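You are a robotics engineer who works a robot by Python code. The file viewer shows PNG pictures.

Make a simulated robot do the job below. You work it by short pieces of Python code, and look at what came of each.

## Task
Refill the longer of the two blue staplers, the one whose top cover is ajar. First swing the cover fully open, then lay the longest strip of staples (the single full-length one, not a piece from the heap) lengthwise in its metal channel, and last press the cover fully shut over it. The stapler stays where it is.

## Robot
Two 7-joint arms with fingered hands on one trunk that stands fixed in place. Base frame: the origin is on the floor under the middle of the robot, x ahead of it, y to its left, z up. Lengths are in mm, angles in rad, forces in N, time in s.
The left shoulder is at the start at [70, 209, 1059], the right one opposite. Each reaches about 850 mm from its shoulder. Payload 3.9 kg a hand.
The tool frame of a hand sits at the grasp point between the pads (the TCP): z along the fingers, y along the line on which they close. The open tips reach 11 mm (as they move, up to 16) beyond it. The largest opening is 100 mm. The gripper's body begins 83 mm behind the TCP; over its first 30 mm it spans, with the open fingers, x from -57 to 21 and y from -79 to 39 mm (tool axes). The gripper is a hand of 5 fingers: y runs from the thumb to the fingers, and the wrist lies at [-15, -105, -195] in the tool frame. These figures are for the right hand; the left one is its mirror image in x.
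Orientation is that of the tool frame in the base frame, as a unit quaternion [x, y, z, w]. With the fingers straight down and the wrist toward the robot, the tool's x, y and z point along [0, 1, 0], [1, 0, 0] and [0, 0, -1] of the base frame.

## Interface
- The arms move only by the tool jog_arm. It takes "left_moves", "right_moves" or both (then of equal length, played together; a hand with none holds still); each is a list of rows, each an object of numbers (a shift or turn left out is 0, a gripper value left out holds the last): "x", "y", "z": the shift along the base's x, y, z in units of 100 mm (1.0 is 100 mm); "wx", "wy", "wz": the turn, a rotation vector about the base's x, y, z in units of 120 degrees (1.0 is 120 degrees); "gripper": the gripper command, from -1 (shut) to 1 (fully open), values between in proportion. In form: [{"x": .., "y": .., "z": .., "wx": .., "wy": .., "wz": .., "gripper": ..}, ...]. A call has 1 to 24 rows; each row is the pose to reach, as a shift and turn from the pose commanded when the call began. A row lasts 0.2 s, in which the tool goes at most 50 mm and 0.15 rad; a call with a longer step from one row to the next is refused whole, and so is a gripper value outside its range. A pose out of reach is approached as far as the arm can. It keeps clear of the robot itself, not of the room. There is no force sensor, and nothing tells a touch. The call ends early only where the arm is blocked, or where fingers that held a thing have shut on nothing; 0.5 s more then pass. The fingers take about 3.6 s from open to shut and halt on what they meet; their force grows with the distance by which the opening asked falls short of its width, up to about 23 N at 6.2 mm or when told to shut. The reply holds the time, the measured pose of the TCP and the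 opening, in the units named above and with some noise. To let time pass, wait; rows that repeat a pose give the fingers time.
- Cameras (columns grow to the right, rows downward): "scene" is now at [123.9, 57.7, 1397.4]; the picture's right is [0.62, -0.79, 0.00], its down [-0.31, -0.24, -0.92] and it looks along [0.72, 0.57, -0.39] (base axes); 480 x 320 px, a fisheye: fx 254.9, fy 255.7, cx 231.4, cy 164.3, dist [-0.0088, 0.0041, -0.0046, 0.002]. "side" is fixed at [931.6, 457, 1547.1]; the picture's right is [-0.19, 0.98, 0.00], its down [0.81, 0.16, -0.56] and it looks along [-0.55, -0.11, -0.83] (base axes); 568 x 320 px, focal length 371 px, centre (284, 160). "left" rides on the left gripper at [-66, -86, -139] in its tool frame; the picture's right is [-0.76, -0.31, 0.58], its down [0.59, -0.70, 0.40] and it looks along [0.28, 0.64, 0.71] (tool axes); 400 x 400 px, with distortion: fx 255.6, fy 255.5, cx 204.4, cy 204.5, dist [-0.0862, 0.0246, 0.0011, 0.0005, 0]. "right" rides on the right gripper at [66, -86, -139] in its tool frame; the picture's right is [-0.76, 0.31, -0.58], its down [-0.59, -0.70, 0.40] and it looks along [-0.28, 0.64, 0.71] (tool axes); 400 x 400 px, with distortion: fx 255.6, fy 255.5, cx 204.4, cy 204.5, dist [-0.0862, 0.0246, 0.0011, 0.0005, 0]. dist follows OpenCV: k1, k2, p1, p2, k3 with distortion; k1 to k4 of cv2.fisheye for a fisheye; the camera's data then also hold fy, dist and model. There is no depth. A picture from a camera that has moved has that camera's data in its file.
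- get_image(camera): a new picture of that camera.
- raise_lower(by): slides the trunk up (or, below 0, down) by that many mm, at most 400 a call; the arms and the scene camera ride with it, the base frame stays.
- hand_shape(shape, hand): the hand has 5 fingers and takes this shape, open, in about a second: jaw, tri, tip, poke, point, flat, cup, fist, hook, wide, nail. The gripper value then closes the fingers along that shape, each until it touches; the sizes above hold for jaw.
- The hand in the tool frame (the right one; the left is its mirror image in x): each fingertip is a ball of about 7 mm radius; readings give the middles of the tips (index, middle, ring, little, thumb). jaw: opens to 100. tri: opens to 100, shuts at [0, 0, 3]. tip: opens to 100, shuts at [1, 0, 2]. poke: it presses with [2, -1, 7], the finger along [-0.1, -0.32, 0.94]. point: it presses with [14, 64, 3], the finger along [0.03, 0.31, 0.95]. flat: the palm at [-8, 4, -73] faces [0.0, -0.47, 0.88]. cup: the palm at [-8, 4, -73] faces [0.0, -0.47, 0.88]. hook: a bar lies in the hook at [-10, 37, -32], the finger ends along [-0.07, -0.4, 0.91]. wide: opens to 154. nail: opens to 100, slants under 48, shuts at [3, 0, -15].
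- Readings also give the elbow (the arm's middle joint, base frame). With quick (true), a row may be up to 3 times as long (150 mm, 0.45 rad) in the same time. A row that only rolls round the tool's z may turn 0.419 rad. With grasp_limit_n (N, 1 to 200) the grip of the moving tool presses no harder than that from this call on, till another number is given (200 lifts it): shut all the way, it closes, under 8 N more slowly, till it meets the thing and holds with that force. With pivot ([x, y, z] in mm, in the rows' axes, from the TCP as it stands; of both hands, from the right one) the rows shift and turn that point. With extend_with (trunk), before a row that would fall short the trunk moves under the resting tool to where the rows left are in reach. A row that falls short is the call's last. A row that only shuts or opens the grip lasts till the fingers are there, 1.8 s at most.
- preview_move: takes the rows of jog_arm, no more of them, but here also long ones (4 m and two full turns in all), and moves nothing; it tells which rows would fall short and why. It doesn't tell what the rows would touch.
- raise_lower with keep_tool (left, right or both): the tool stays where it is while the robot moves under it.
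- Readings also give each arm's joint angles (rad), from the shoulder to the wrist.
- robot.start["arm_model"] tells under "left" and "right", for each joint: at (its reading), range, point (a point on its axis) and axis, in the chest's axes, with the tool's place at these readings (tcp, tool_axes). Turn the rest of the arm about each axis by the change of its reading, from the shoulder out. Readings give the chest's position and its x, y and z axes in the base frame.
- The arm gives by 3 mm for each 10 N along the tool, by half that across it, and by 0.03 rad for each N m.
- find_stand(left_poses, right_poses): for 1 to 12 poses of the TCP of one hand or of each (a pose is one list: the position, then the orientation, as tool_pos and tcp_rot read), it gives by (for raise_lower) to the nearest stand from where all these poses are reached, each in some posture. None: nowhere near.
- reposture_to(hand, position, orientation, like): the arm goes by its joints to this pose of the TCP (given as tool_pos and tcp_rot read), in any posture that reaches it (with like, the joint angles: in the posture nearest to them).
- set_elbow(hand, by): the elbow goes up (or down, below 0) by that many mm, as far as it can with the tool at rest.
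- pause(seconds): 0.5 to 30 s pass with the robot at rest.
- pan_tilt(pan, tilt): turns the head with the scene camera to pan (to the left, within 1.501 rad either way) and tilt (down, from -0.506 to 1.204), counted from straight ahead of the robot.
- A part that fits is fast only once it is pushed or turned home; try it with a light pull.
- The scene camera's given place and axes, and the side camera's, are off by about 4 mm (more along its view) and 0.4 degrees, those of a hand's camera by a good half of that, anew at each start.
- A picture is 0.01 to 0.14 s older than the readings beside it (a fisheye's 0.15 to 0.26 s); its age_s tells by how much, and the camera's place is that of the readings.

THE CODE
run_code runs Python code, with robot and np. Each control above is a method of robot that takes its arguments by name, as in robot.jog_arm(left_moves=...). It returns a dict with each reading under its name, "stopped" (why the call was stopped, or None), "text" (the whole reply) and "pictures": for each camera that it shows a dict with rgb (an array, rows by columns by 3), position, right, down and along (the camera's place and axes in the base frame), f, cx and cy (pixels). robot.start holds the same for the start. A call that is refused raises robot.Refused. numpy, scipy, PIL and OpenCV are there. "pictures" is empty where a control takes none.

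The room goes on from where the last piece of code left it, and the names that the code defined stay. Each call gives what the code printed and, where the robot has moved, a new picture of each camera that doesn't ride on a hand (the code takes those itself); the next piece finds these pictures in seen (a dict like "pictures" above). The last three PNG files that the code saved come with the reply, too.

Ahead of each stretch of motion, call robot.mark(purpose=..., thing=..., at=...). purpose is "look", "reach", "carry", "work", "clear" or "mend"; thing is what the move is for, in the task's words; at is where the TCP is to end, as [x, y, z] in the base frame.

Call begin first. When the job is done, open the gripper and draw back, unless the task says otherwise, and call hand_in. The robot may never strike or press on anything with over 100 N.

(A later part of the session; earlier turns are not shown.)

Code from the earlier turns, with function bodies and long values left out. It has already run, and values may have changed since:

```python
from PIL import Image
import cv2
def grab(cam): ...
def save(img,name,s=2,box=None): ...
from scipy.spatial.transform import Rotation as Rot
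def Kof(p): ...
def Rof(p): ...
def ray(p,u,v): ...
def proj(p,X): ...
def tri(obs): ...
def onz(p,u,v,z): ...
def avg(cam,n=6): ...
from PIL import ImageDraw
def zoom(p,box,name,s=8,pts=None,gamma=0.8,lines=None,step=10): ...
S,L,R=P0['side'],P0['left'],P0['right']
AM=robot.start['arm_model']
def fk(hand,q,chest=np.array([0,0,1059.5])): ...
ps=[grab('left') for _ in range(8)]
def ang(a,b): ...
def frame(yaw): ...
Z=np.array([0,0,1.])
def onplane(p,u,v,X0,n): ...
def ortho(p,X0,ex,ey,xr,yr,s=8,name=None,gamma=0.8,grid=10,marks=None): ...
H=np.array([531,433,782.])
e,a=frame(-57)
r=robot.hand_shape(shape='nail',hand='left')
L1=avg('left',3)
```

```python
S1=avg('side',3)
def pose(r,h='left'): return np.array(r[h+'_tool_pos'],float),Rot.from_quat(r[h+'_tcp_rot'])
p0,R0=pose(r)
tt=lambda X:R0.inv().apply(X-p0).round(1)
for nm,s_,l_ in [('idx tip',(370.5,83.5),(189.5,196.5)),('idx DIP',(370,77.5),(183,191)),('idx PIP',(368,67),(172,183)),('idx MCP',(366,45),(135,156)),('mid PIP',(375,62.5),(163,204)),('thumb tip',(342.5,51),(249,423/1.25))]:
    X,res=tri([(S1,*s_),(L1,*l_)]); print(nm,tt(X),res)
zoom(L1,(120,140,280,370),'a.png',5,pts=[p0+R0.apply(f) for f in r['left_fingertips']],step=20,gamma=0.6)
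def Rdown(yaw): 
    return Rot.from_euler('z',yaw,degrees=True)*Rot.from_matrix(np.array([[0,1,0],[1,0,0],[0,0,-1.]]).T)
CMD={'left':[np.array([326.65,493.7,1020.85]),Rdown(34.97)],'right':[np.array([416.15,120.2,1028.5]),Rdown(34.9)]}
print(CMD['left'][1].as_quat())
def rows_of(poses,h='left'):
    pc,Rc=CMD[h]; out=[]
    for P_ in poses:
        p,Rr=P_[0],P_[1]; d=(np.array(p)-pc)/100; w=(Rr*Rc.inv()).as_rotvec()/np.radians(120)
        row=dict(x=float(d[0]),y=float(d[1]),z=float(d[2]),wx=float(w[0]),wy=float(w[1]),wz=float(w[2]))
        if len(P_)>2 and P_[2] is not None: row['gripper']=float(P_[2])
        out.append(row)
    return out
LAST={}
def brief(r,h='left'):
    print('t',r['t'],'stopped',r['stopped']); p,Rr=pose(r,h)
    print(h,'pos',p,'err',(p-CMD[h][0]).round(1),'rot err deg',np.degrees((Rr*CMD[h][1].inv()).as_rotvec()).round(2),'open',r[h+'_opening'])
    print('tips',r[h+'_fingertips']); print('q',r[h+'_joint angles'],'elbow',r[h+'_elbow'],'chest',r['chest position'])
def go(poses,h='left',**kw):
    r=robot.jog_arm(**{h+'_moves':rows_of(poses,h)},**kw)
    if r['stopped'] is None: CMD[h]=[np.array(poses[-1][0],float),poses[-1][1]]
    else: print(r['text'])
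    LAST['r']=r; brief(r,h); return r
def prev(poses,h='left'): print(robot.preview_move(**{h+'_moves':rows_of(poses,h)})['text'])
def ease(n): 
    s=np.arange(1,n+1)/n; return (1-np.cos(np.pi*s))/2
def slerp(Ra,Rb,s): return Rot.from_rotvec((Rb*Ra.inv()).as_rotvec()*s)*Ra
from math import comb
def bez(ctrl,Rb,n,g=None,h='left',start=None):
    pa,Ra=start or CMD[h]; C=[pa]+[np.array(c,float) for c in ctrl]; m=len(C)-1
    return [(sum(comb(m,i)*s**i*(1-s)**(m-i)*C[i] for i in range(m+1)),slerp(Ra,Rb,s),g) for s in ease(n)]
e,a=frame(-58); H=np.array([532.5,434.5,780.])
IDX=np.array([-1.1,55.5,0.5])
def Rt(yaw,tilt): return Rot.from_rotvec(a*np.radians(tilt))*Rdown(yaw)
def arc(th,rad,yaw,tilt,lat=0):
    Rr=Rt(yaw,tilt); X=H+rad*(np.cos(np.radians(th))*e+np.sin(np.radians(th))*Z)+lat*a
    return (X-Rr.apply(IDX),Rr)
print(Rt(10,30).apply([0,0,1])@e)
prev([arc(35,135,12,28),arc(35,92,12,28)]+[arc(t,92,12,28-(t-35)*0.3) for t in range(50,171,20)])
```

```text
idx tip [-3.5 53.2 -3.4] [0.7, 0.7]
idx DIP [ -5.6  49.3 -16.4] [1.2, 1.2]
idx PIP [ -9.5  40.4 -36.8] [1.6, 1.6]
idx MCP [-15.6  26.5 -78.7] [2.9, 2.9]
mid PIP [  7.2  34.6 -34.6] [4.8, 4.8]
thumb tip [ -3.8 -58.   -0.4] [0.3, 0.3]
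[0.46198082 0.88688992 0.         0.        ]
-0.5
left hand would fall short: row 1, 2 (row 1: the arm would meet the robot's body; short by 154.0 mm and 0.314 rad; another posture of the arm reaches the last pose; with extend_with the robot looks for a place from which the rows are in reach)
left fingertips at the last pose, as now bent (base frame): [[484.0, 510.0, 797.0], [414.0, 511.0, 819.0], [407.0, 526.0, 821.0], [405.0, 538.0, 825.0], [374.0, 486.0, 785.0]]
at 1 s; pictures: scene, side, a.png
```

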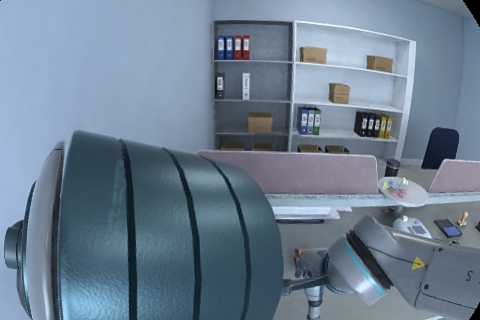

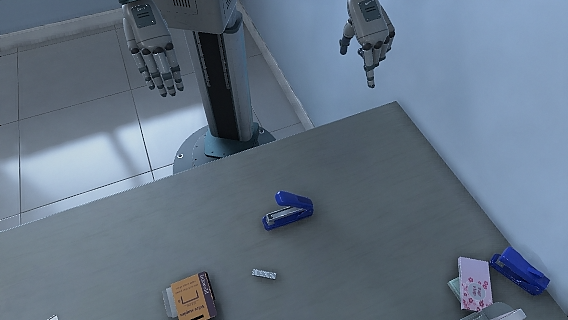

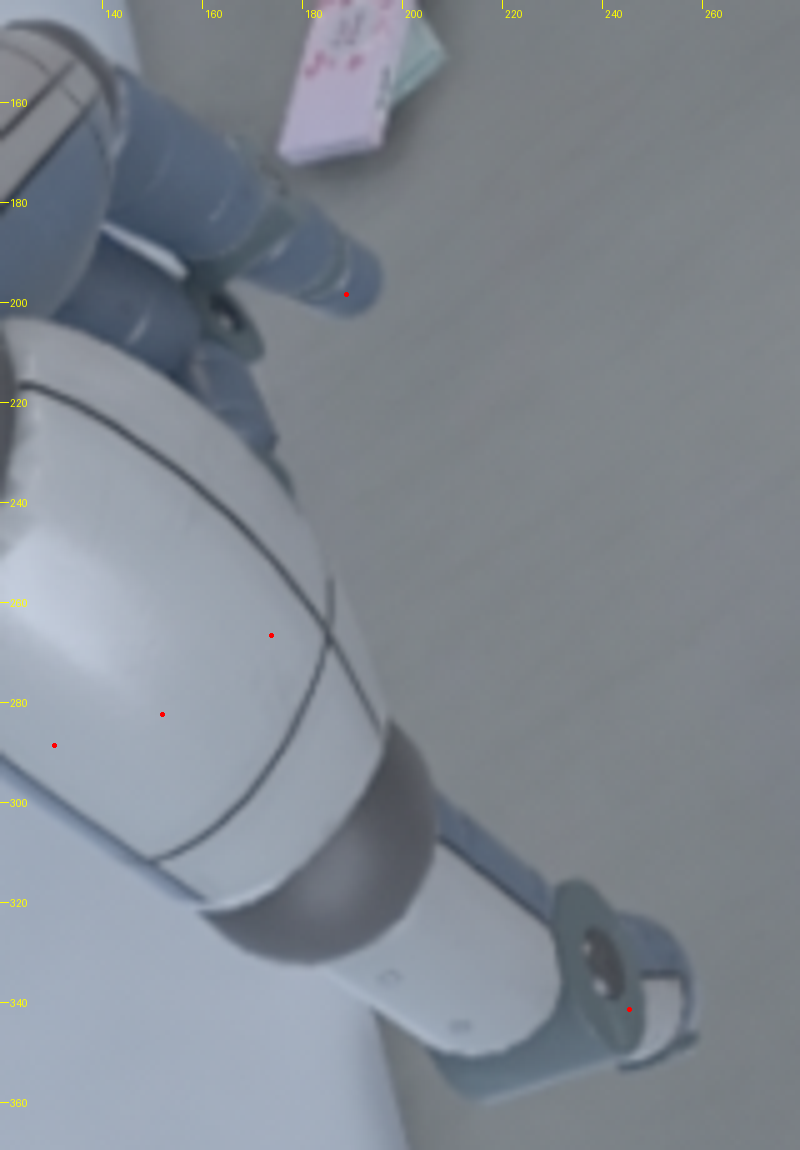

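```python
from scipy.optimize import least_squares
def ik(hand,p,Rr,q0,elbow=None,w=0.01,chest=np.array([0,0,1059.5])):
    rg=np.array(AM[hand]['range'])
    def f(q):
        t,M,pts=fk(hand,q,chest)
        res=[t-p,200*Rot.from_matrix(M@Rr.as_matrix().T).as_rotvec(),0.3*(q-q0)]
        if elbow is not None: res.append(w*(pts[3]-elbow))
        return np.concatenate(res)
    s=least_squares(f,np.clip(q0,rg[:,0]+.01,rg[:,1]-.01),bounds=(rg[:,0],rg[:,1]))
    t,M,pts=fk(hand,s.x,chest); return s.x.round(2),round(float(np.linalg.norm(s.fun[:6])),1),pts[3].round(),pts[5].round()
q0=np.array(r['left_joint angles'])
tests={'pre':arc(35,135,12,28),'pre2':arc(35,120,12,18),'c':arc(35,92,12,18),'end':arc(160,92,12,0),'strip':(np.array([701,368,760.]),Rdown(0)),'chan':(H+65*e+5*Z,Rdown(32))}
for k,(p,Rr) in tests.items():
    print(k,p.round())
    for el in [None,np.array([200,450,1200.]),np.array([200,480,1050.]),np.array([200,400,850.])]:
        print('   ',ik('left',p,Rr,q0,el,0.03))
for k,v in tests.items(): print(k); prev([v])
```

```text
pre [538. 328. 867.]
    (array([ 2.53, -0.4 , -0.38,  1.91, -2.86,  0.33,  2.79]), 11.1, array([ 248.,  106., 1264.]), array([ 479.,  252., 1065.]))
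    (array([ 2.53, -0.4 , -0.38,  1.91, -2.86,  0.33,  2.79]), 11.1, array([ 248.,  106., 1264.]), array([ 479.,  252., 1065.]))
    (array([ 2.53, -0.4 , -0.38,  1.91, -2.86,  0.33,  2.79]), 11.1, array([ 248.,  106., 1264.]), array([ 480.,  252., 1065.]))
    (array([ 2.53, -0.4 , -0.39,  1.91, -2.86,  0.33,  2.79]), 11.1, array([ 248.,  106., 1264.]), array([ 480.,  252., 1065.]))
pre2 [531. 340. 855.]
    (array([ 2.51, -0.4 , -0.45,  1.98, -2.15,  0.3 ,  2.17]), 0.0, array([ 251.,  108., 1262.]), array([ 458.,  279., 1056.]))
    (array([ 2.59, -0.22, -0.33,  1.98, -2.86,  0.17,  2.82]), 0.6, array([ 243.,  155., 1286.]), array([ 458.,  280., 1056.]))
    (array([ 2.59, -0.22, -0.33,  1.98, -2.86,  0.17,  2.82]), 0.6, array([ 243.,  155., 1286.]), array([ 458.,  280., 1056.]))
    (array([ 2.59, -0.22, -0.33,  1.98, -2.86,  0.18,  2.82]), 0.3, array([ 243.,  154., 1285.]), array([ 458.,  280., 1056.]))
c [519. 359. 839.]
    (array([ 2.45, -0.4 , -0.51,  2.01, -1.83,  0.32,  1.83]), 0.0, array([ 262.,  110., 1252.]), array([ 446.,  299., 1040.]))
    (array([ 2.57, -0.15, -0.34,  2.01, -2.86,  0.09,  2.8 ]), 0.6, array([ 248.,  177., 1286.]), array([ 445.,  300., 1040.]))
    (array([ 2.57, -0.15, -0.34,  2.01, -2.86,  0.09,  2.8 ]), 0.6, array([ 248.,  176., 1286.]), array([ 446.,  300., 1040.]))
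    (array([ 2.57, -0.15, -0.34,  2.01, -2.86,  0.09,  2.8 ]), 0.3, array([ 248.,  176., 1285.]), array([ 446.,  299., 1040.]))
end [432. 497. 812.]
    (array([ 2.37,  0.1 , -0.88,  2.02, -1.53,  0.89,  0.88]), 0.0, array([ 282.,  259., 1250.]), array([ 326.,  490., 1007.]))
    (array([ 2.97,  0.66, -0.71,  2.02, -1.97,  0.09,  1.18]), 0.1, array([ 129.,  402., 1267.]), array([ 326.,  490., 1007.]))
    (array([ 2.97,  0.67, -0.71,  2.02, -1.97,  0.09,  1.18]), 0.3, array([ 129.,  402., 1267.]), array([ 326.,  490., 1007.]))
    (array([ 0.1 ,  0.34, -2.38,  2.02, -0.24,  2.13,  2.09]), 0.2, array([118., 325., 798.]), array([ 326.,  490., 1007.]))
strip [701. 368. 760.]
    (array([ 1.86, -0.04, -0.66,  1.11, -1.8 ,  0.69,  1.75]), 0.0, array([ 353.,  215., 1120.]), array([596., 383., 955.]))
    (array([ 2.01,  0.37, -0.03,  1.11, -2.86,  0.33,  2.35]), 0.3, array([ 326.,  313., 1147.]), array([595., 383., 955.]))
    (array([ 2.01,  0.37, -0.02,  1.11, -2.86,  0.33,  2.35]), 0.4, array([ 326.,  313., 1146.]), array([596., 383., 955.]))
    (array([ 0.86,  0.  , -2.57,  1.1 , -0.56,  1.53,  2.16]), 0.2, array([304., 226., 889.]), array([596., 383., 955.]))
chan [567. 379. 785.]
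    (array([ 2.12, -0.4 , -0.7 ,  1.84, -1.34,  0.49,  1.86]), 0.0, array([ 315.,  114., 1182.]), array([470., 336., 980.]))
    (array([ 2.42,  0.9 ,  0.22,  1.84,  0.89,  0.85, -1.74]), 0.0, array([ 213.,  430., 1179.]), array([470., 336., 980.]))
    (array([ 1.7 ,  1.3 ,  1.21,  1.84,  0.53,  1.29, -2.17]), 0.0, array([ 174.,  479., 1062.]), array([470., 336., 980.]))
    (array([ 0.53,  1.15,  2.57,  1.84,  0.19,  1.6 , -2.54]), 0.2, array([158., 466., 959.]), array([470., 336., 980.]))
pre
left hand would fall short: row 1 (row 1: the arm would meet the robot's body; short by 154.0 mm and 0.314 rad; another posture of the arm reaches the last pose; with extend_with the robot looks for a place from which the rows are in reach)
left fingertips at the last pose, as now bent (base frame): [[591.0, 339.0, 858.0], [534.0, 320.0, 900.0], [529.0, 331.0, 911.0], [530.0, 338.0, 922.0], [482.0, 314.0, 874.0]]
pre2
left hand would fall short: row 1 (row 1: the arm would meet the robot's body; short by 33.0 mm and 0.052 rad; another posture of the arm reaches the last pose; with extend_with the robot looks for a place from which the rows are in reach)
left fingertips at the last pose, as now bent (base frame): [[584.0, 350.0, 850.0], [523.0, 337.0, 888.0], [517.0, 349.0, 898.0], [518.0, 357.0, 907.0], [474.0, 326.0, 859.0]]
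c
every row is in reach
left fingertips at the last pose, as now bent (base frame): [[572.0, 369.0, 834.0], [511.0, 356.0, 872.0], [505.0, 368.0, 882.0], [505.0, 377.0, 891.0], [462.0, 346.0, 843.0]]
end
every row is in reach
left fingertips at the last pose, as now bent (base frame): [[486.0, 507.0, 812.0], [420.0, 503.0, 842.0], [413.0, 517.0, 847.0], [411.0, 528.0, 854.0], [375.0, 484.0, 809.0]]
strip
every row is in reach
left fingertips at the last pose, as now bent (base frame): [[756.0, 366.0, 760.0], [690.0, 376.0, 790.0], [686.0, 391.0, 795.0], [687.0, 402.0, 802.0], [643.0, 367.0, 757.0]]
chan
every row is in reach
left fingertips at the last pose, as now bent (base frame): [[614.0, 406.0, 785.0], [553.0, 380.0, 815.0], [542.0, 391.0, 820.0], [537.0, 400.0, 827.0], [518.0, 347.0, 782.0]]
at 1 s; pictures: scene, side
```

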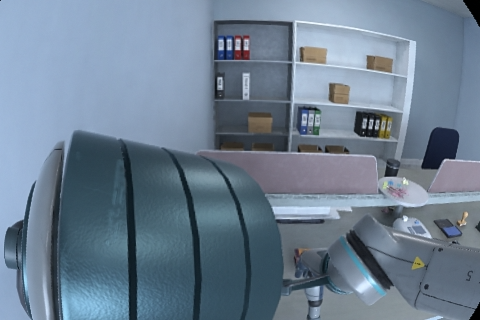

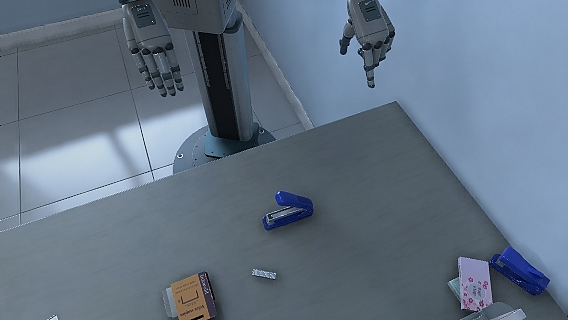

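```python
Rp=Rt(15,22); pA=H+105*e+165*Z-Rp.apply(IDX)
tests={'A':(pA,Rp),'pre':arc(35,125,15,22),'c':arc(35,92,15,22),'mid':arc(90,92,15,5),'end':arc(160,92,15,0),'strip':(np.array([701,368,750.]),Rdown(0)),'chan':(H+65*e+5*Z,Rdown(32)),'close':arc(170,92,20,-40)}
for seed in [np.array([1.9,1.1,0.9,1.9,-0.8,-1.1,2.1]),np.array([1.9,1.1,0.9,1.9,0.6,1.1,-2.0]),np.array([2.3,0.7,0.3,1.9,-1.8,-0.7,1.7])]:
    print('seed',seed)
    for k,(p,Rr) in tests.items(): print('  ',k,p.round(),ik('left',p,Rr,seed,np.array([220,450,1170.]),0.03))
```

```text
seed [ 1.9  1.1  0.9  1.9 -0.8 -1.1  2.1]
   A [535. 331. 952.] (array([ 2.39,  1.06,  0.87,  1.91, -1.3 , -1.76,  1.44]), 0.0, array([ 194.,  448., 1165.]), array([ 470.,  253., 1150.]))
   pre [534. 333. 859.] (array([ 2.37,  0.99,  0.62,  1.95, -1.51, -1.47,  1.5 ]), 0.0, array([ 207.,  440., 1166.]), array([ 469.,  256., 1056.]))
   c [519. 356. 840.] (array([ 2.47,  1.01,  0.44,  1.99, -1.58, -1.36,  1.48]), 0.0, array([ 193.,  446., 1172.]), array([ 454.,  279., 1037.]))
   mid [479. 421. 874.] (array([ 0.5 ,  1.84,  2.57,  2.11, -1.59, -1.15,  1.13]), 0.0, array([  63.,  491., 1125.]), array([ 382.,  394., 1072.]))
   end [433. 495. 812.] (array([-0.12,  2.44,  2.44,  2.04, -2.14, -0.02,  1.42]), 0.1, array([ 118.,  410., 1262.]), array([ 327.,  482., 1007.]))
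   strip [701. 368. 750.] (array([ 1.82,  0.75,  0.7 ,  1.09, -1.07, -0.5 ,  0.37]), 0.2, array([ 292.,  392., 1093.]), array([596., 383., 945.]))
   chan [567. 379. 785.] (array([ 2.4 ,  0.96,  0.28,  1.84, -1.81, -0.9 ,  1.83]), 0.0, array([ 208.,  440., 1167.]), array([470., 336., 980.]))
   close [433. 491. 788.] (array([-0.62,  2.41,  2.31,  1.81,  1.92, -1.18, -1.48]), 0.1, array([ 202.,  418., 1210.]), array([267., 568., 914.]))
seed [ 1.9  1.1  0.9  1.9  0.6  1.1 -2. ]
   A [535. 331. 952.] (array([ 2.39,  1.06,  0.87,  1.91,  0.76,  1.76, -2.79]), 0.0, array([ 194.,  448., 1165.]), array([ 470.,  253., 1150.]))
   pre [534. 333. 859.] (array([ 2.37,  0.99,  0.62,  1.95,  0.78,  1.47, -2.49]), 0.0, array([ 207.,  440., 1166.]), array([ 469.,  256., 1056.]))
   c [519. 356. 840.] (array([ 2.47,  1.01,  0.44,  1.99,  0.79,  1.36, -2.43]), 0.0, array([ 193.,  446., 1172.]), array([ 454.,  279., 1037.]))
   mid [479. 421. 874.] (array([ 0.5 ,  1.84,  2.57,  2.11,  0.92,  1.15, -2.64]), 0.0, array([  63.,  491., 1125.]), array([ 382.,  394., 1072.]))
   end [433. 495. 812.] (array([-0.13,  2.44,  2.44,  2.04,  0.76,  0.01, -1.5 ]), 0.1, array([ 119.,  409., 1263.]), array([ 327.,  482., 1007.]))
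   strip [701. 368. 750.] (array([ 1.77,  0.79,  0.81,  1.1 ,  1.69,  0.55, -3.  ]), 0.5, array([ 287.,  399., 1083.]), array([595., 383., 945.]))
   chan [567. 379. 785.] (array([ 2.4 ,  0.96,  0.28,  1.84,  0.85,  0.9 , -1.79]), 0.0, array([ 208.,  440., 1167.]), array([470., 336., 980.]))
   close [433. 491. 788.] (array([ 1.89,  2.14,  1.01,  1.94,  1.59,  0.54, -3.  ]), 28.6, array([ -51.,  465., 1002.]), array([271., 534., 928.]))
seed [ 2.3  0.7  0.3  1.9 -1.8 -0.7  1.7]
   A [535. 331. 952.] (array([ 2.4 ,  1.05,  0.86,  1.91, -1.3 , -1.76,  1.44]), 0.0, array([ 194.,  448., 1165.]), array([ 470.,  253., 1150.]))
   pre [534. 333. 859.] (array([ 2.37,  0.99,  0.62,  1.95, -1.51, -1.47,  1.5 ]), 0.0, array([ 207.,  440., 1166.]), array([ 469.,  256., 1056.]))
   c [519. 356. 840.] (array([ 2.47,  1.01,  0.44,  1.99, -1.58, -1.36,  1.48]), 0.0, array([ 193.,  445., 1172.]), array([ 454.,  279., 1037.]))
   mid [479. 421. 874.] (array([ 0.5 ,  1.84,  2.57,  2.11, -1.59, -1.15,  1.13]), 0.0, array([  63.,  491., 1125.]), array([ 382.,  394., 1072.]))
   end [433. 495. 812.] (array([ 2.96,  0.65, -0.7 ,  2.04, -1.42,  0.05,  0.7 ]), 0.1, array([ 131.,  399., 1269.]), array([ 327.,  482., 1007.]))
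   strip [701. 368. 750.] (array([ 1.82,  0.75,  0.7 ,  1.09, -1.06, -0.5 ,  0.37]), 0.2, array([ 292.,  392., 1093.]), array([596., 383., 945.]))
   chan [567. 379. 785.] (array([ 2.4 ,  0.96,  0.28,  1.84, -1.81, -0.9 ,  1.83]), 0.0, array([ 208.,  439., 1168.]), array([470., 336., 980.]))
   close [433. 491. 788.] (array([ 2.52,  0.73, -0.83,  1.81, -1.87,  1.19,  1.01]), 0.1, array([ 203.,  417., 1210.]), array([268., 568., 914.]))
at 1 s; pictures: none, as the robot has not moved
```

```python
def tipat(E,Zz,lat,yaw,tilt):
    Rr=Rt(yaw,tilt); return (H+E*e+Zz*Z+lat*a-Rr.apply(IDX),Rr)
for yaw,tilt in [(20,10),(15,12),(10,15),(25,5),(15,8)]:
    pre=tipat(90,75,-40,yaw,tilt)
    path=bez([CMD['left'][0]+[60,-80,-60],pre[0]],pre[1],12)
    print(yaw,tilt,pre[0].round(),ik('left',*pre,q0))
    prev(path+[tipat(88,56,0,yaw,tilt)]+[arc(t,92,yaw,tilt*max(0,(100-t)/60)) for t in range(40,171,15)])
```

```text
20 10 [494. 319. 858.] (array([ 2.66, -0.4 , -0.36,  2.18, -1.7 ,  0.22,  1.92]), 0.0, array([ 219.,  106., 1285.]), array([ 408.,  268., 1056.]))
left hand would fall short: row 4, 5, 6, 7, 8, 9, 10, 11, 12 (row 4: the arm would meet the robot's body; short by 6.0 mm and 0.0 rad; another posture of the arm reaches the last pose; with extend_with the robot looks for a place from which the rows are in reach)
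left fingertips at the last pose, as now bent (base frame): [[486.0, 507.0, 812.0], [421.0, 493.0, 842.0], [412.0, 506.0, 847.0], [409.0, 517.0, 854.0], [380.0, 469.0, 809.0]]
15 12 [493. 323. 859.] (array([ 2.65, -0.4 , -0.39,  2.18, -1.72,  0.27,  1.81]), 0.0, array([ 221.,  107., 1284.]), array([ 409.,  275., 1059.]))
every row is in reach
left fingertips at the last pose, as now bent (base frame): [[486.0, 507.0, 812.0], [420.0, 499.0, 842.0], [412.0, 513.0, 847.0], [410.0, 523.0, 854.0], [377.0, 478.0, 809.0]]
10 15 [492. 328. 861.] (array([ 2.64, -0.4 , -0.41,  2.16, -1.82,  0.31,  1.79]), 0.0, array([ 223.,  107., 1283.]), array([ 413.,  280., 1063.]))
every row is in reach
left fingertips at the last pose, as now bent (base frame): [[486.0, 507.0, 812.0], [419.0, 505.0, 842.0], [413.0, 519.0, 847.0], [412.0, 530.0, 854.0], [375.0, 488.0, 809.0]]
25 5 [496. 314. 856.] (array([ 2.66, -0.4 , -0.36,  2.2 , -1.51,  0.23,  1.84]), 0.0, array([ 219.,  106., 1285.]), array([ 403.,  269., 1053.]))
left hand would fall short: row 4, 5, 6, 7, 8, 9, 10 (row 4: the arm would meet the robot's body; short by 4.0 mm and 0.0 rad; another posture of the arm reaches the last pose; with extend_with the robot looks for a place from which the rows are in reach)
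left fingertips at the last pose, as now bent (base frame): [[486.0, 507.0, 812.0], [422.0, 488.0, 842.0], [412.0, 500.0, 847.0], [409.0, 510.0, 854.0], [383.0, 460.0, 809.0]]
15 8 [493. 323. 858.] (array([ 2.63, -0.4 , -0.43,  2.19, -1.53,  0.37,  1.6 ]), 0.0, array([ 225.,  108., 1283.]), array([ 402.,  287., 1057.]))
every row is in reach
left fingertips at the last pose, as now bent (base frame): [[486.0, 507.0, 812.0], [420.0, 499.0, 842.0], [412.0, 513.0, 847.0], [410.0, 523.0, 854.0], [377.0, 478.0, 809.0]]
at 1 s; pictures: scene, side
```

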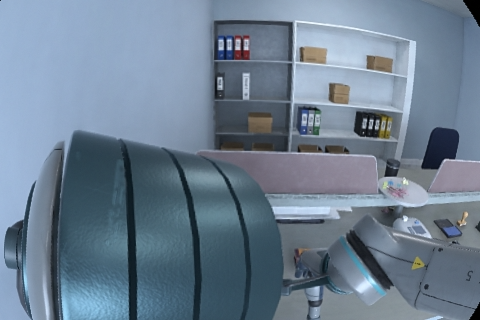

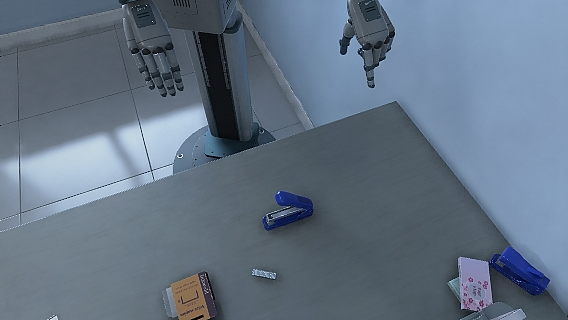

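```python
pre=tipat(90,75,-40,10,14)
robot.mark(purpose='reach',thing='cover of the longer blue stapler',at=[float(x) for x in tipat(84,58,0,10,14)[0].round()])
r=go(bez([CMD['left'][0]+[70,-70,-70],pre[0]],pre[1],12))
L2=avg('left'); S2=avg('side'); R2=avg('right')
save(L2['rgb'],'a.png',2.5); save(R2['rgb'],'b.png',2)
```

```text
t 3.8 stopped None
left pos [491.7 326.5 860.6] err [-0.1 -1.3 -0.2] rot err deg [ 0.01  0.15 -0.1 ] open 99.8
tips [[-0.6, 55.7, -1.2], [8.0, -11.3, -31.7], [23.5, -17.0, -40.6], [33.0, -15.1, -48.0], [0.1, -57.9, 3.3]]
q [2.695, -0.288, -0.354, 2.162, -1.923, 0.213, 1.873] elbow [215.5, 136.0, 1298.9] chest [0.1, 0.1, 1059.5]
at 4 s; pictures: scene, side, a.png, b.png
```

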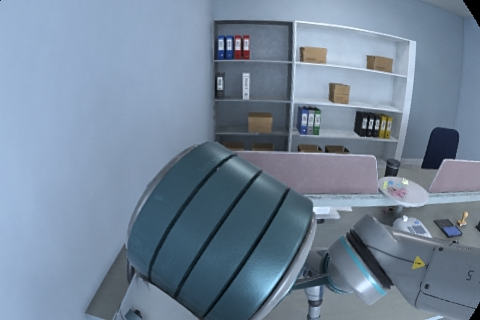

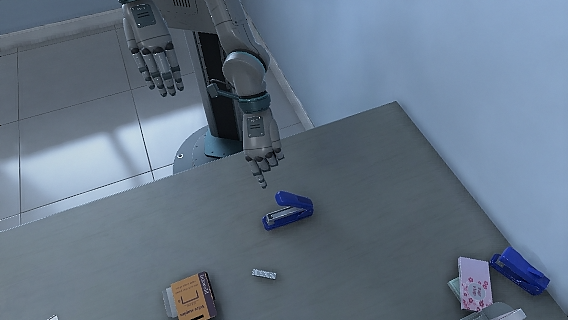

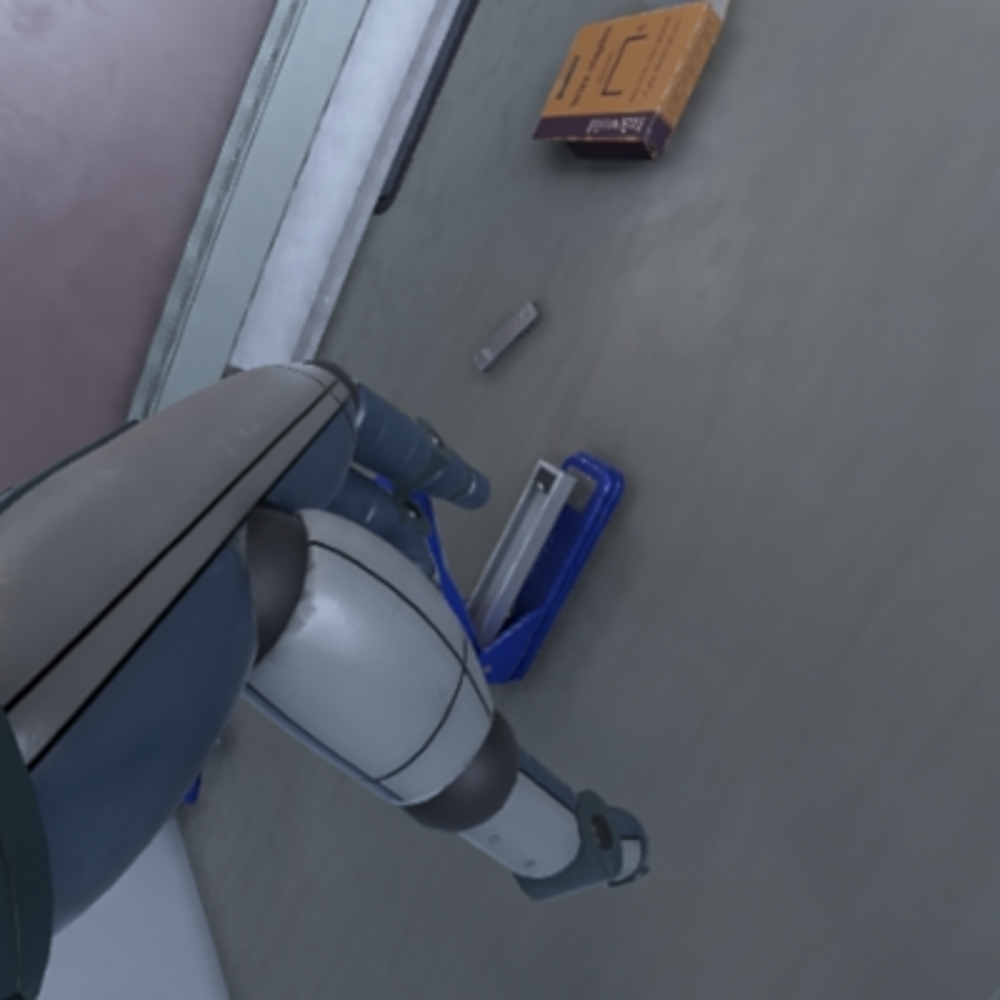

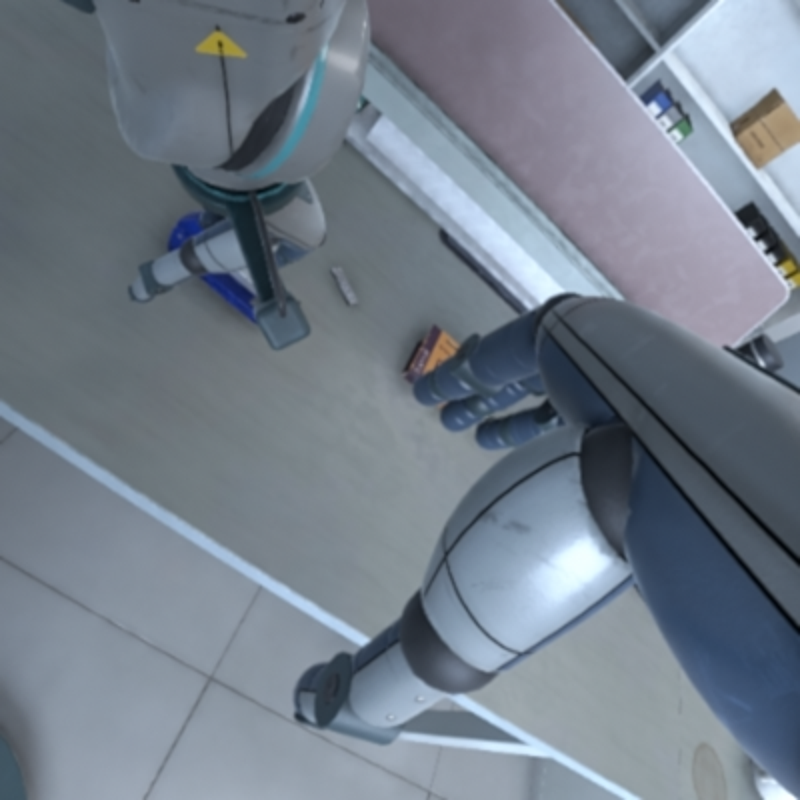

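```python
C2=avg('scene')
ims=[ortho(p,np.array([0,0,755.]),np.array([0,-1.,0]),np.array([1.,0,0]),(-1200,700),(100,1500),0.4,name='',grid=200) for p in [S,R,L,L2,C2]]
W=Image.new('RGB',(ims[0].width*2,ims[0].height*3))
for i,im in enumerate(ims): W.paste(im,((i%2)*im.width,(i//2)*im.height))
W.save('a.png')
zoom(L2,(170,110,270,285),'b.png',7,gamma=0.7)
zoom(C2,(360,170,480,270),'c.png',10)
```

```text
at 4 s; pictures: a.png, b.png, c.png
```

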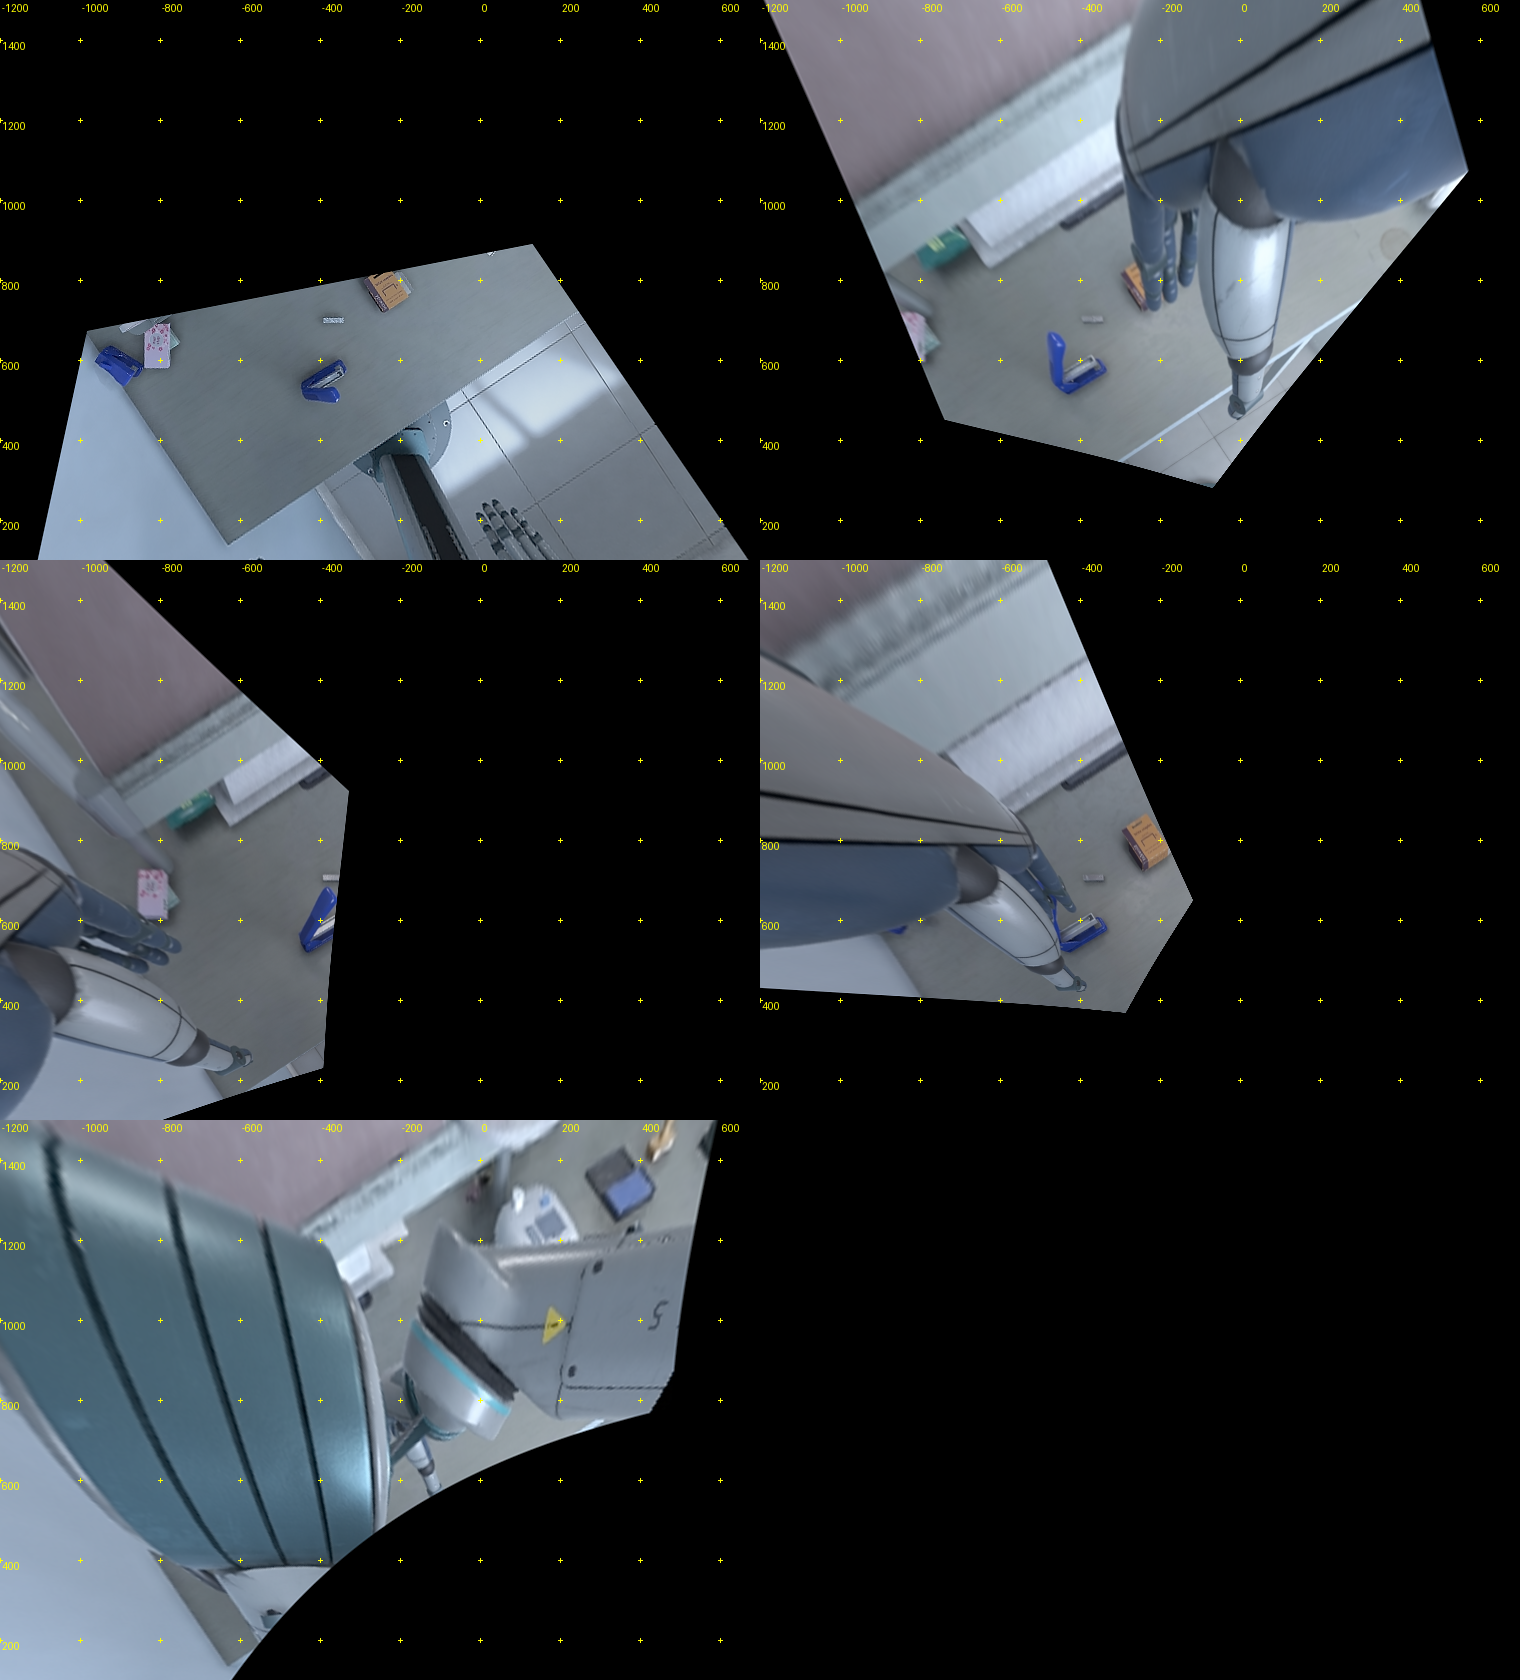

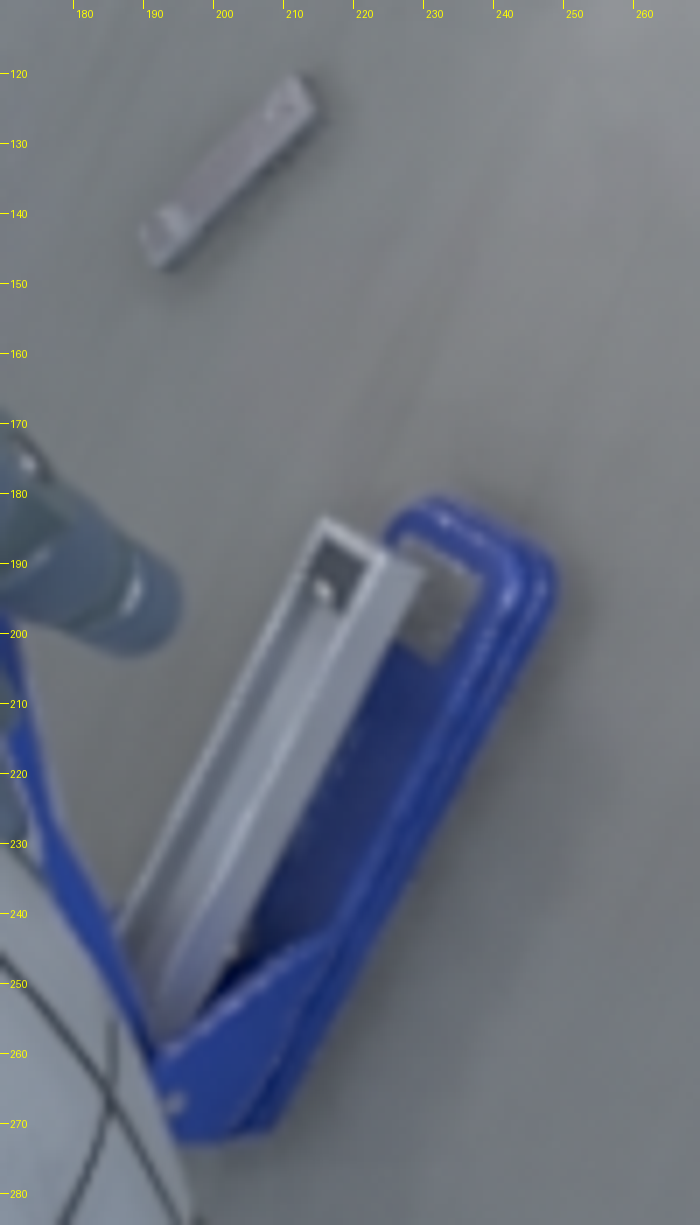

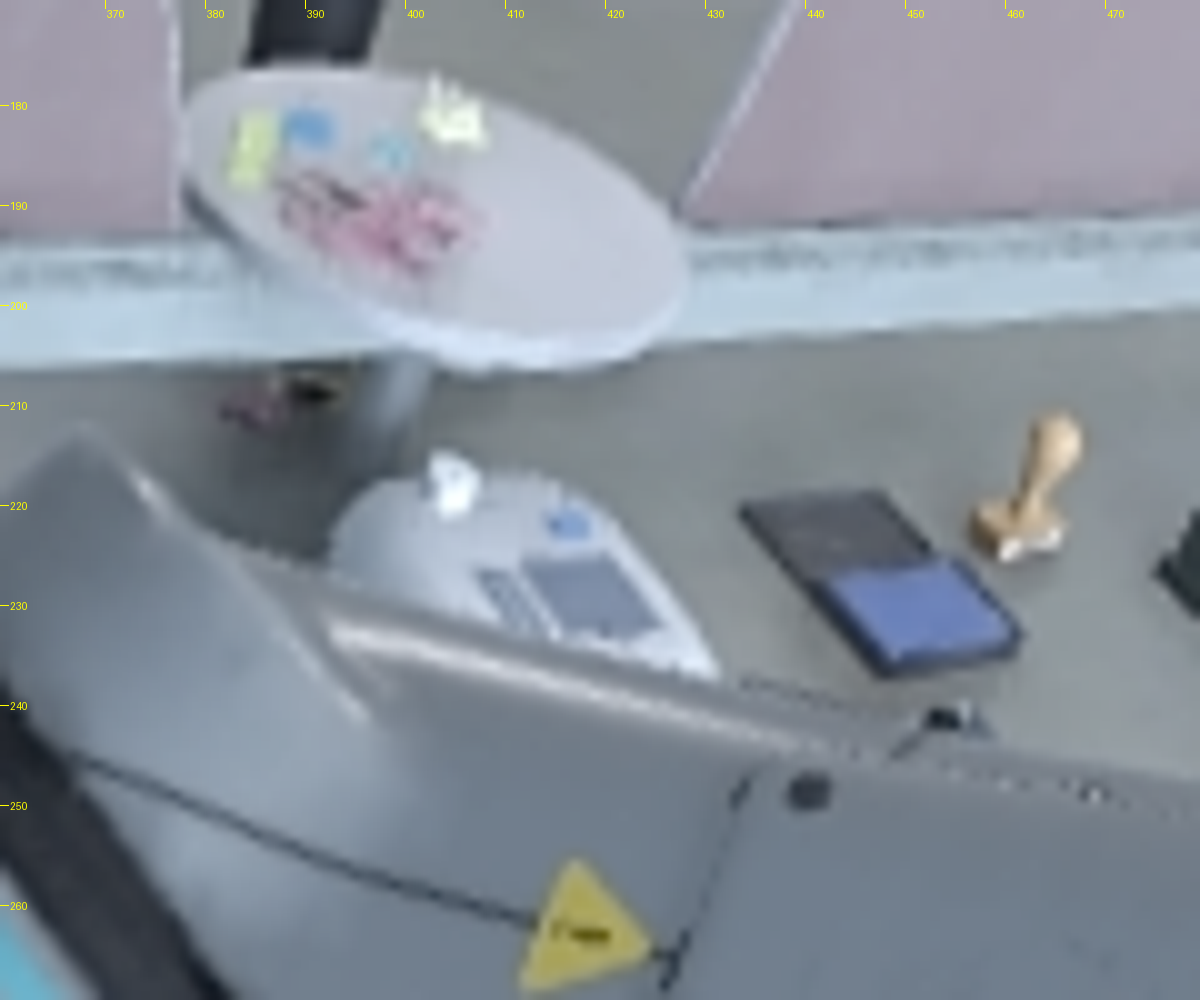

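```python
sf=lambda X:np.array([(X-H)@e,(X-H)@a,(X-H)[2]]).round(1)
for nm,o in [('front far',[(S,268.5,220.3),(R,139,144.2),(L2,215.9,184.6)]),('front near',[(S,266,214.2),(R,134,148.6),(L2,223.7,189.2)]),
 ('pin',[(R,89.5,117),(L,357,168),(L2,194.5,267.2)]),('pinLL',[(L,357,168),(L2,194.5,267.2)]),
 ('strip+y',[(S,275,275.3),(R,167.3,133.2),(L,372.3,86),(L2,191,145)]),('strip+y LL',[(L,372.3,86),(L2,191,145)]),('strip-y',[(S,252,271.2),(R,177,151),(L2,213.5,122.5)])]:
    X,res=tri(o); print(nm,X,res,sf(X))
p,Rr=pose(r); tip=p+Rr.apply(r['left_fingertips'][0]); print(tip,sf(tip))
zoom(S2,(235,140,335,240),'a.png',9,pts=[p+Rr.apply(f) for f in r['left_fingertips']])
ortho(L2,H+7*Z,e,a,(-20,125),(-45,30),8,'b.png')
ortho(S2,H+7*Z,e,a,(-20,125),(-45,30),8,'c.png')
```

```text
front far [592.  354.3 785.5] [1.2, 0.9, 1.9] [99.5  8.   5.5]
front near [578.4 345.8 785.8] [0.9, 2.4, 2.9] [99.5 -8.1  5.8]
pin [523.2 426.7 777.8] [3.4, 2.2, 1.7] [  1.7 -12.   -2.2]
pinLL [525.3 426.3 777. ] [0.8, 0.8] [  3.1 -10.5  -3. ]
strip+y [701.7 392.3 758.9] [0.9, 2.2, 2.5, 3.1] [125.4 121.1 -21.1]
strip+y LL [710.4 394.2 752.3] [0.4, 0.4] [128.4 129.5 -27.7]
strip-y [701.8 341.7 758.7] [0.8, 1.2, 2.0] [168.4  94.4 -21.3]
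[546.47975742 335.78148533 856.43800439] [ 91.1 -40.5  76.4]
at 4 s; pictures: a.png, b.png, c.png
```

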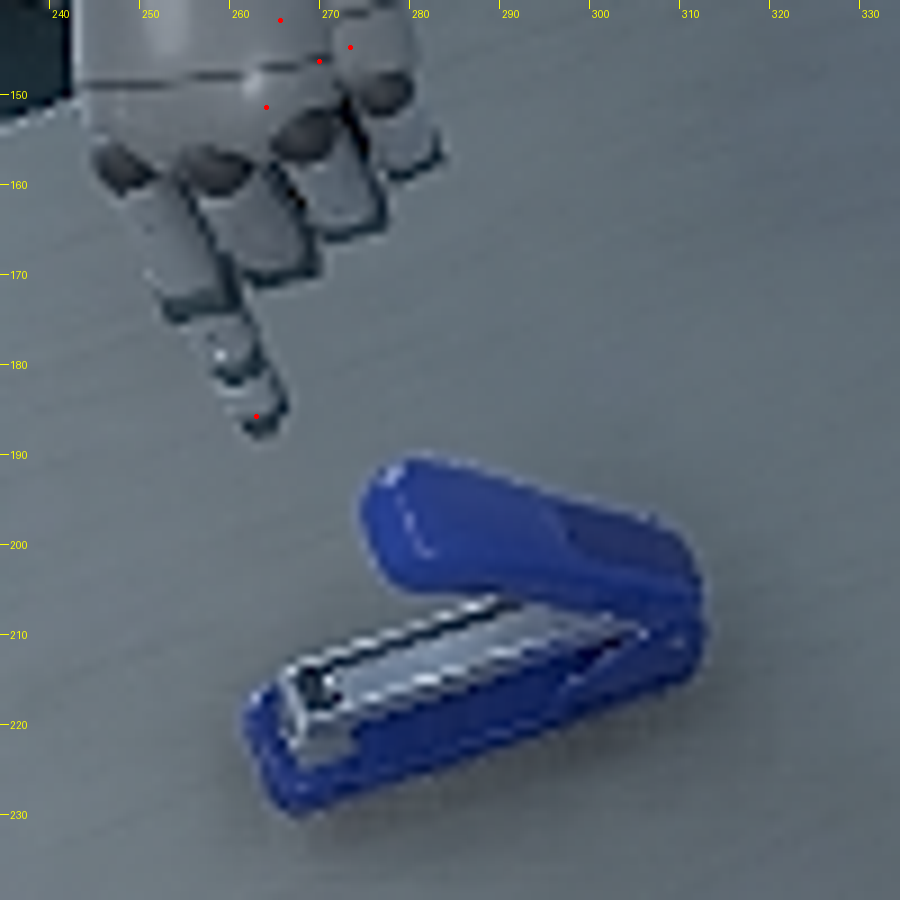

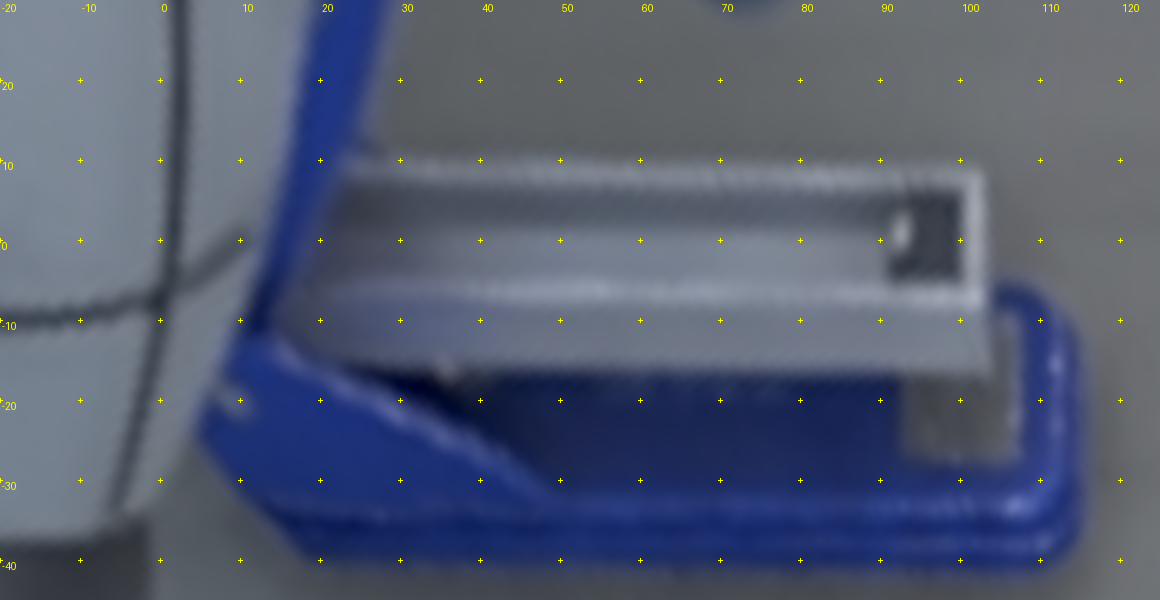

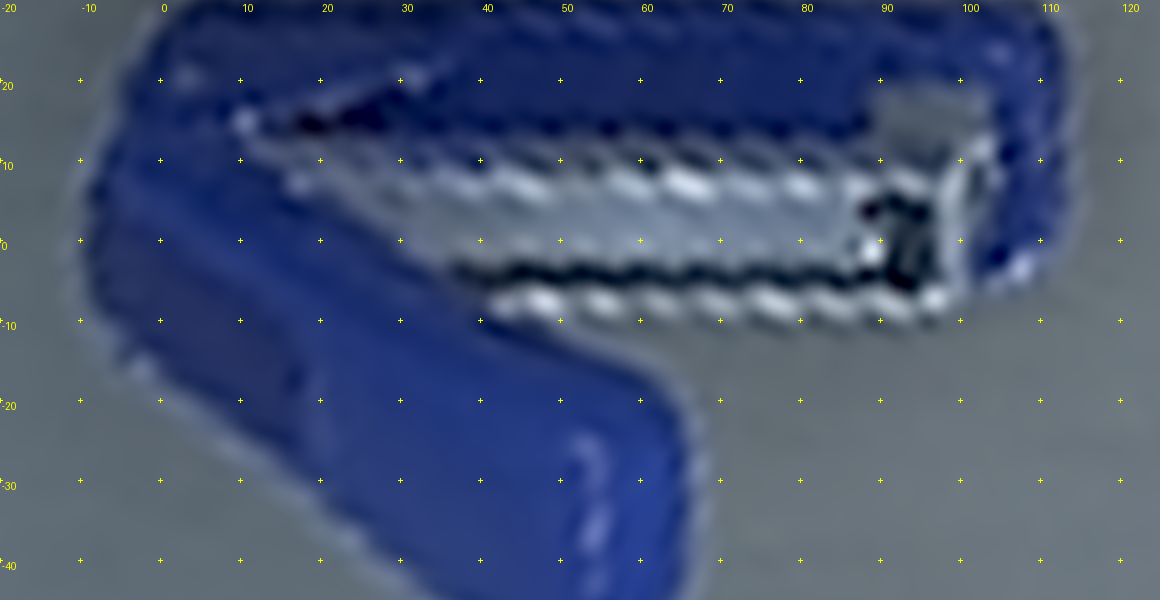

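```python
H=H+1.5*e-2.2*Z
def op(th):
    rad=np.interp(th,[30,38,70,100,180],[101,99,94,92,92]); tilt=np.interp(th,[70,130],[14,0])
    return arc(th,rad,10,tilt)
st=op(33)
path=bez([tipat(89,56,-12,10,14)[0],st[0]],st[1],5)
r=go(path)
robot.mark(purpose='work',thing='cover of the longer blue stapler',at=[float(x) for x in op(95)[0].round()])
L3=avg('left',4)
r=go([op(33+(92-33)*s) for s in ease(12)])
L4=avg('left',4); S4=avg('side',4); R4=avg('right',4)
save(L4['rgb'],'a.png',2.5); zoom(S4,(235,140,365,250),'b.png',8); zoom(R4,(40,50,195,175),'c.png',6)
```

```text
t 5.2 stopped None
left pos [524.5 351.5 838.5] err [ 1.1 -1.2  0.3] rot err deg [-0.06  0.07 -0.1 ] open 99.8
tips [[-0.6, 55.7, -1.2], [8.0, -11.3, -31.7], [23.5, -17.0, -40.6], [33.0, -15.1, -48.0], [0.1, -57.9, 3.3]]
q [2.552, -0.183, -0.391, 2.011, -1.901, 0.185, 1.82] elbow [251.2, 166.8, 1277.2] chest [0.2, -0.1, 1059.4]
t 7.9 stopped None
left pos [476.6 427.5 874.8] err [-0.3  0.4  0.7] rot err deg [ 0.13 -0.03 -0.16] open 99.8
tips [[-0.6, 55.7, -1.2], [8.0, -11.3, -31.7], [23.5, -17.0, -40.6], [33.0, -15.1, -48.0], [0.1, -57.9, 3.3]]
q [2.759, 0.082, -0.548, 2.084, -2.007, 0.244, 1.576] elbow [196.0, 249.5, 1316.5] chest [0.1, 0.3, 1059.6]
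at 8 s; pictures: scene, side, a.png, b.png, c.png
```

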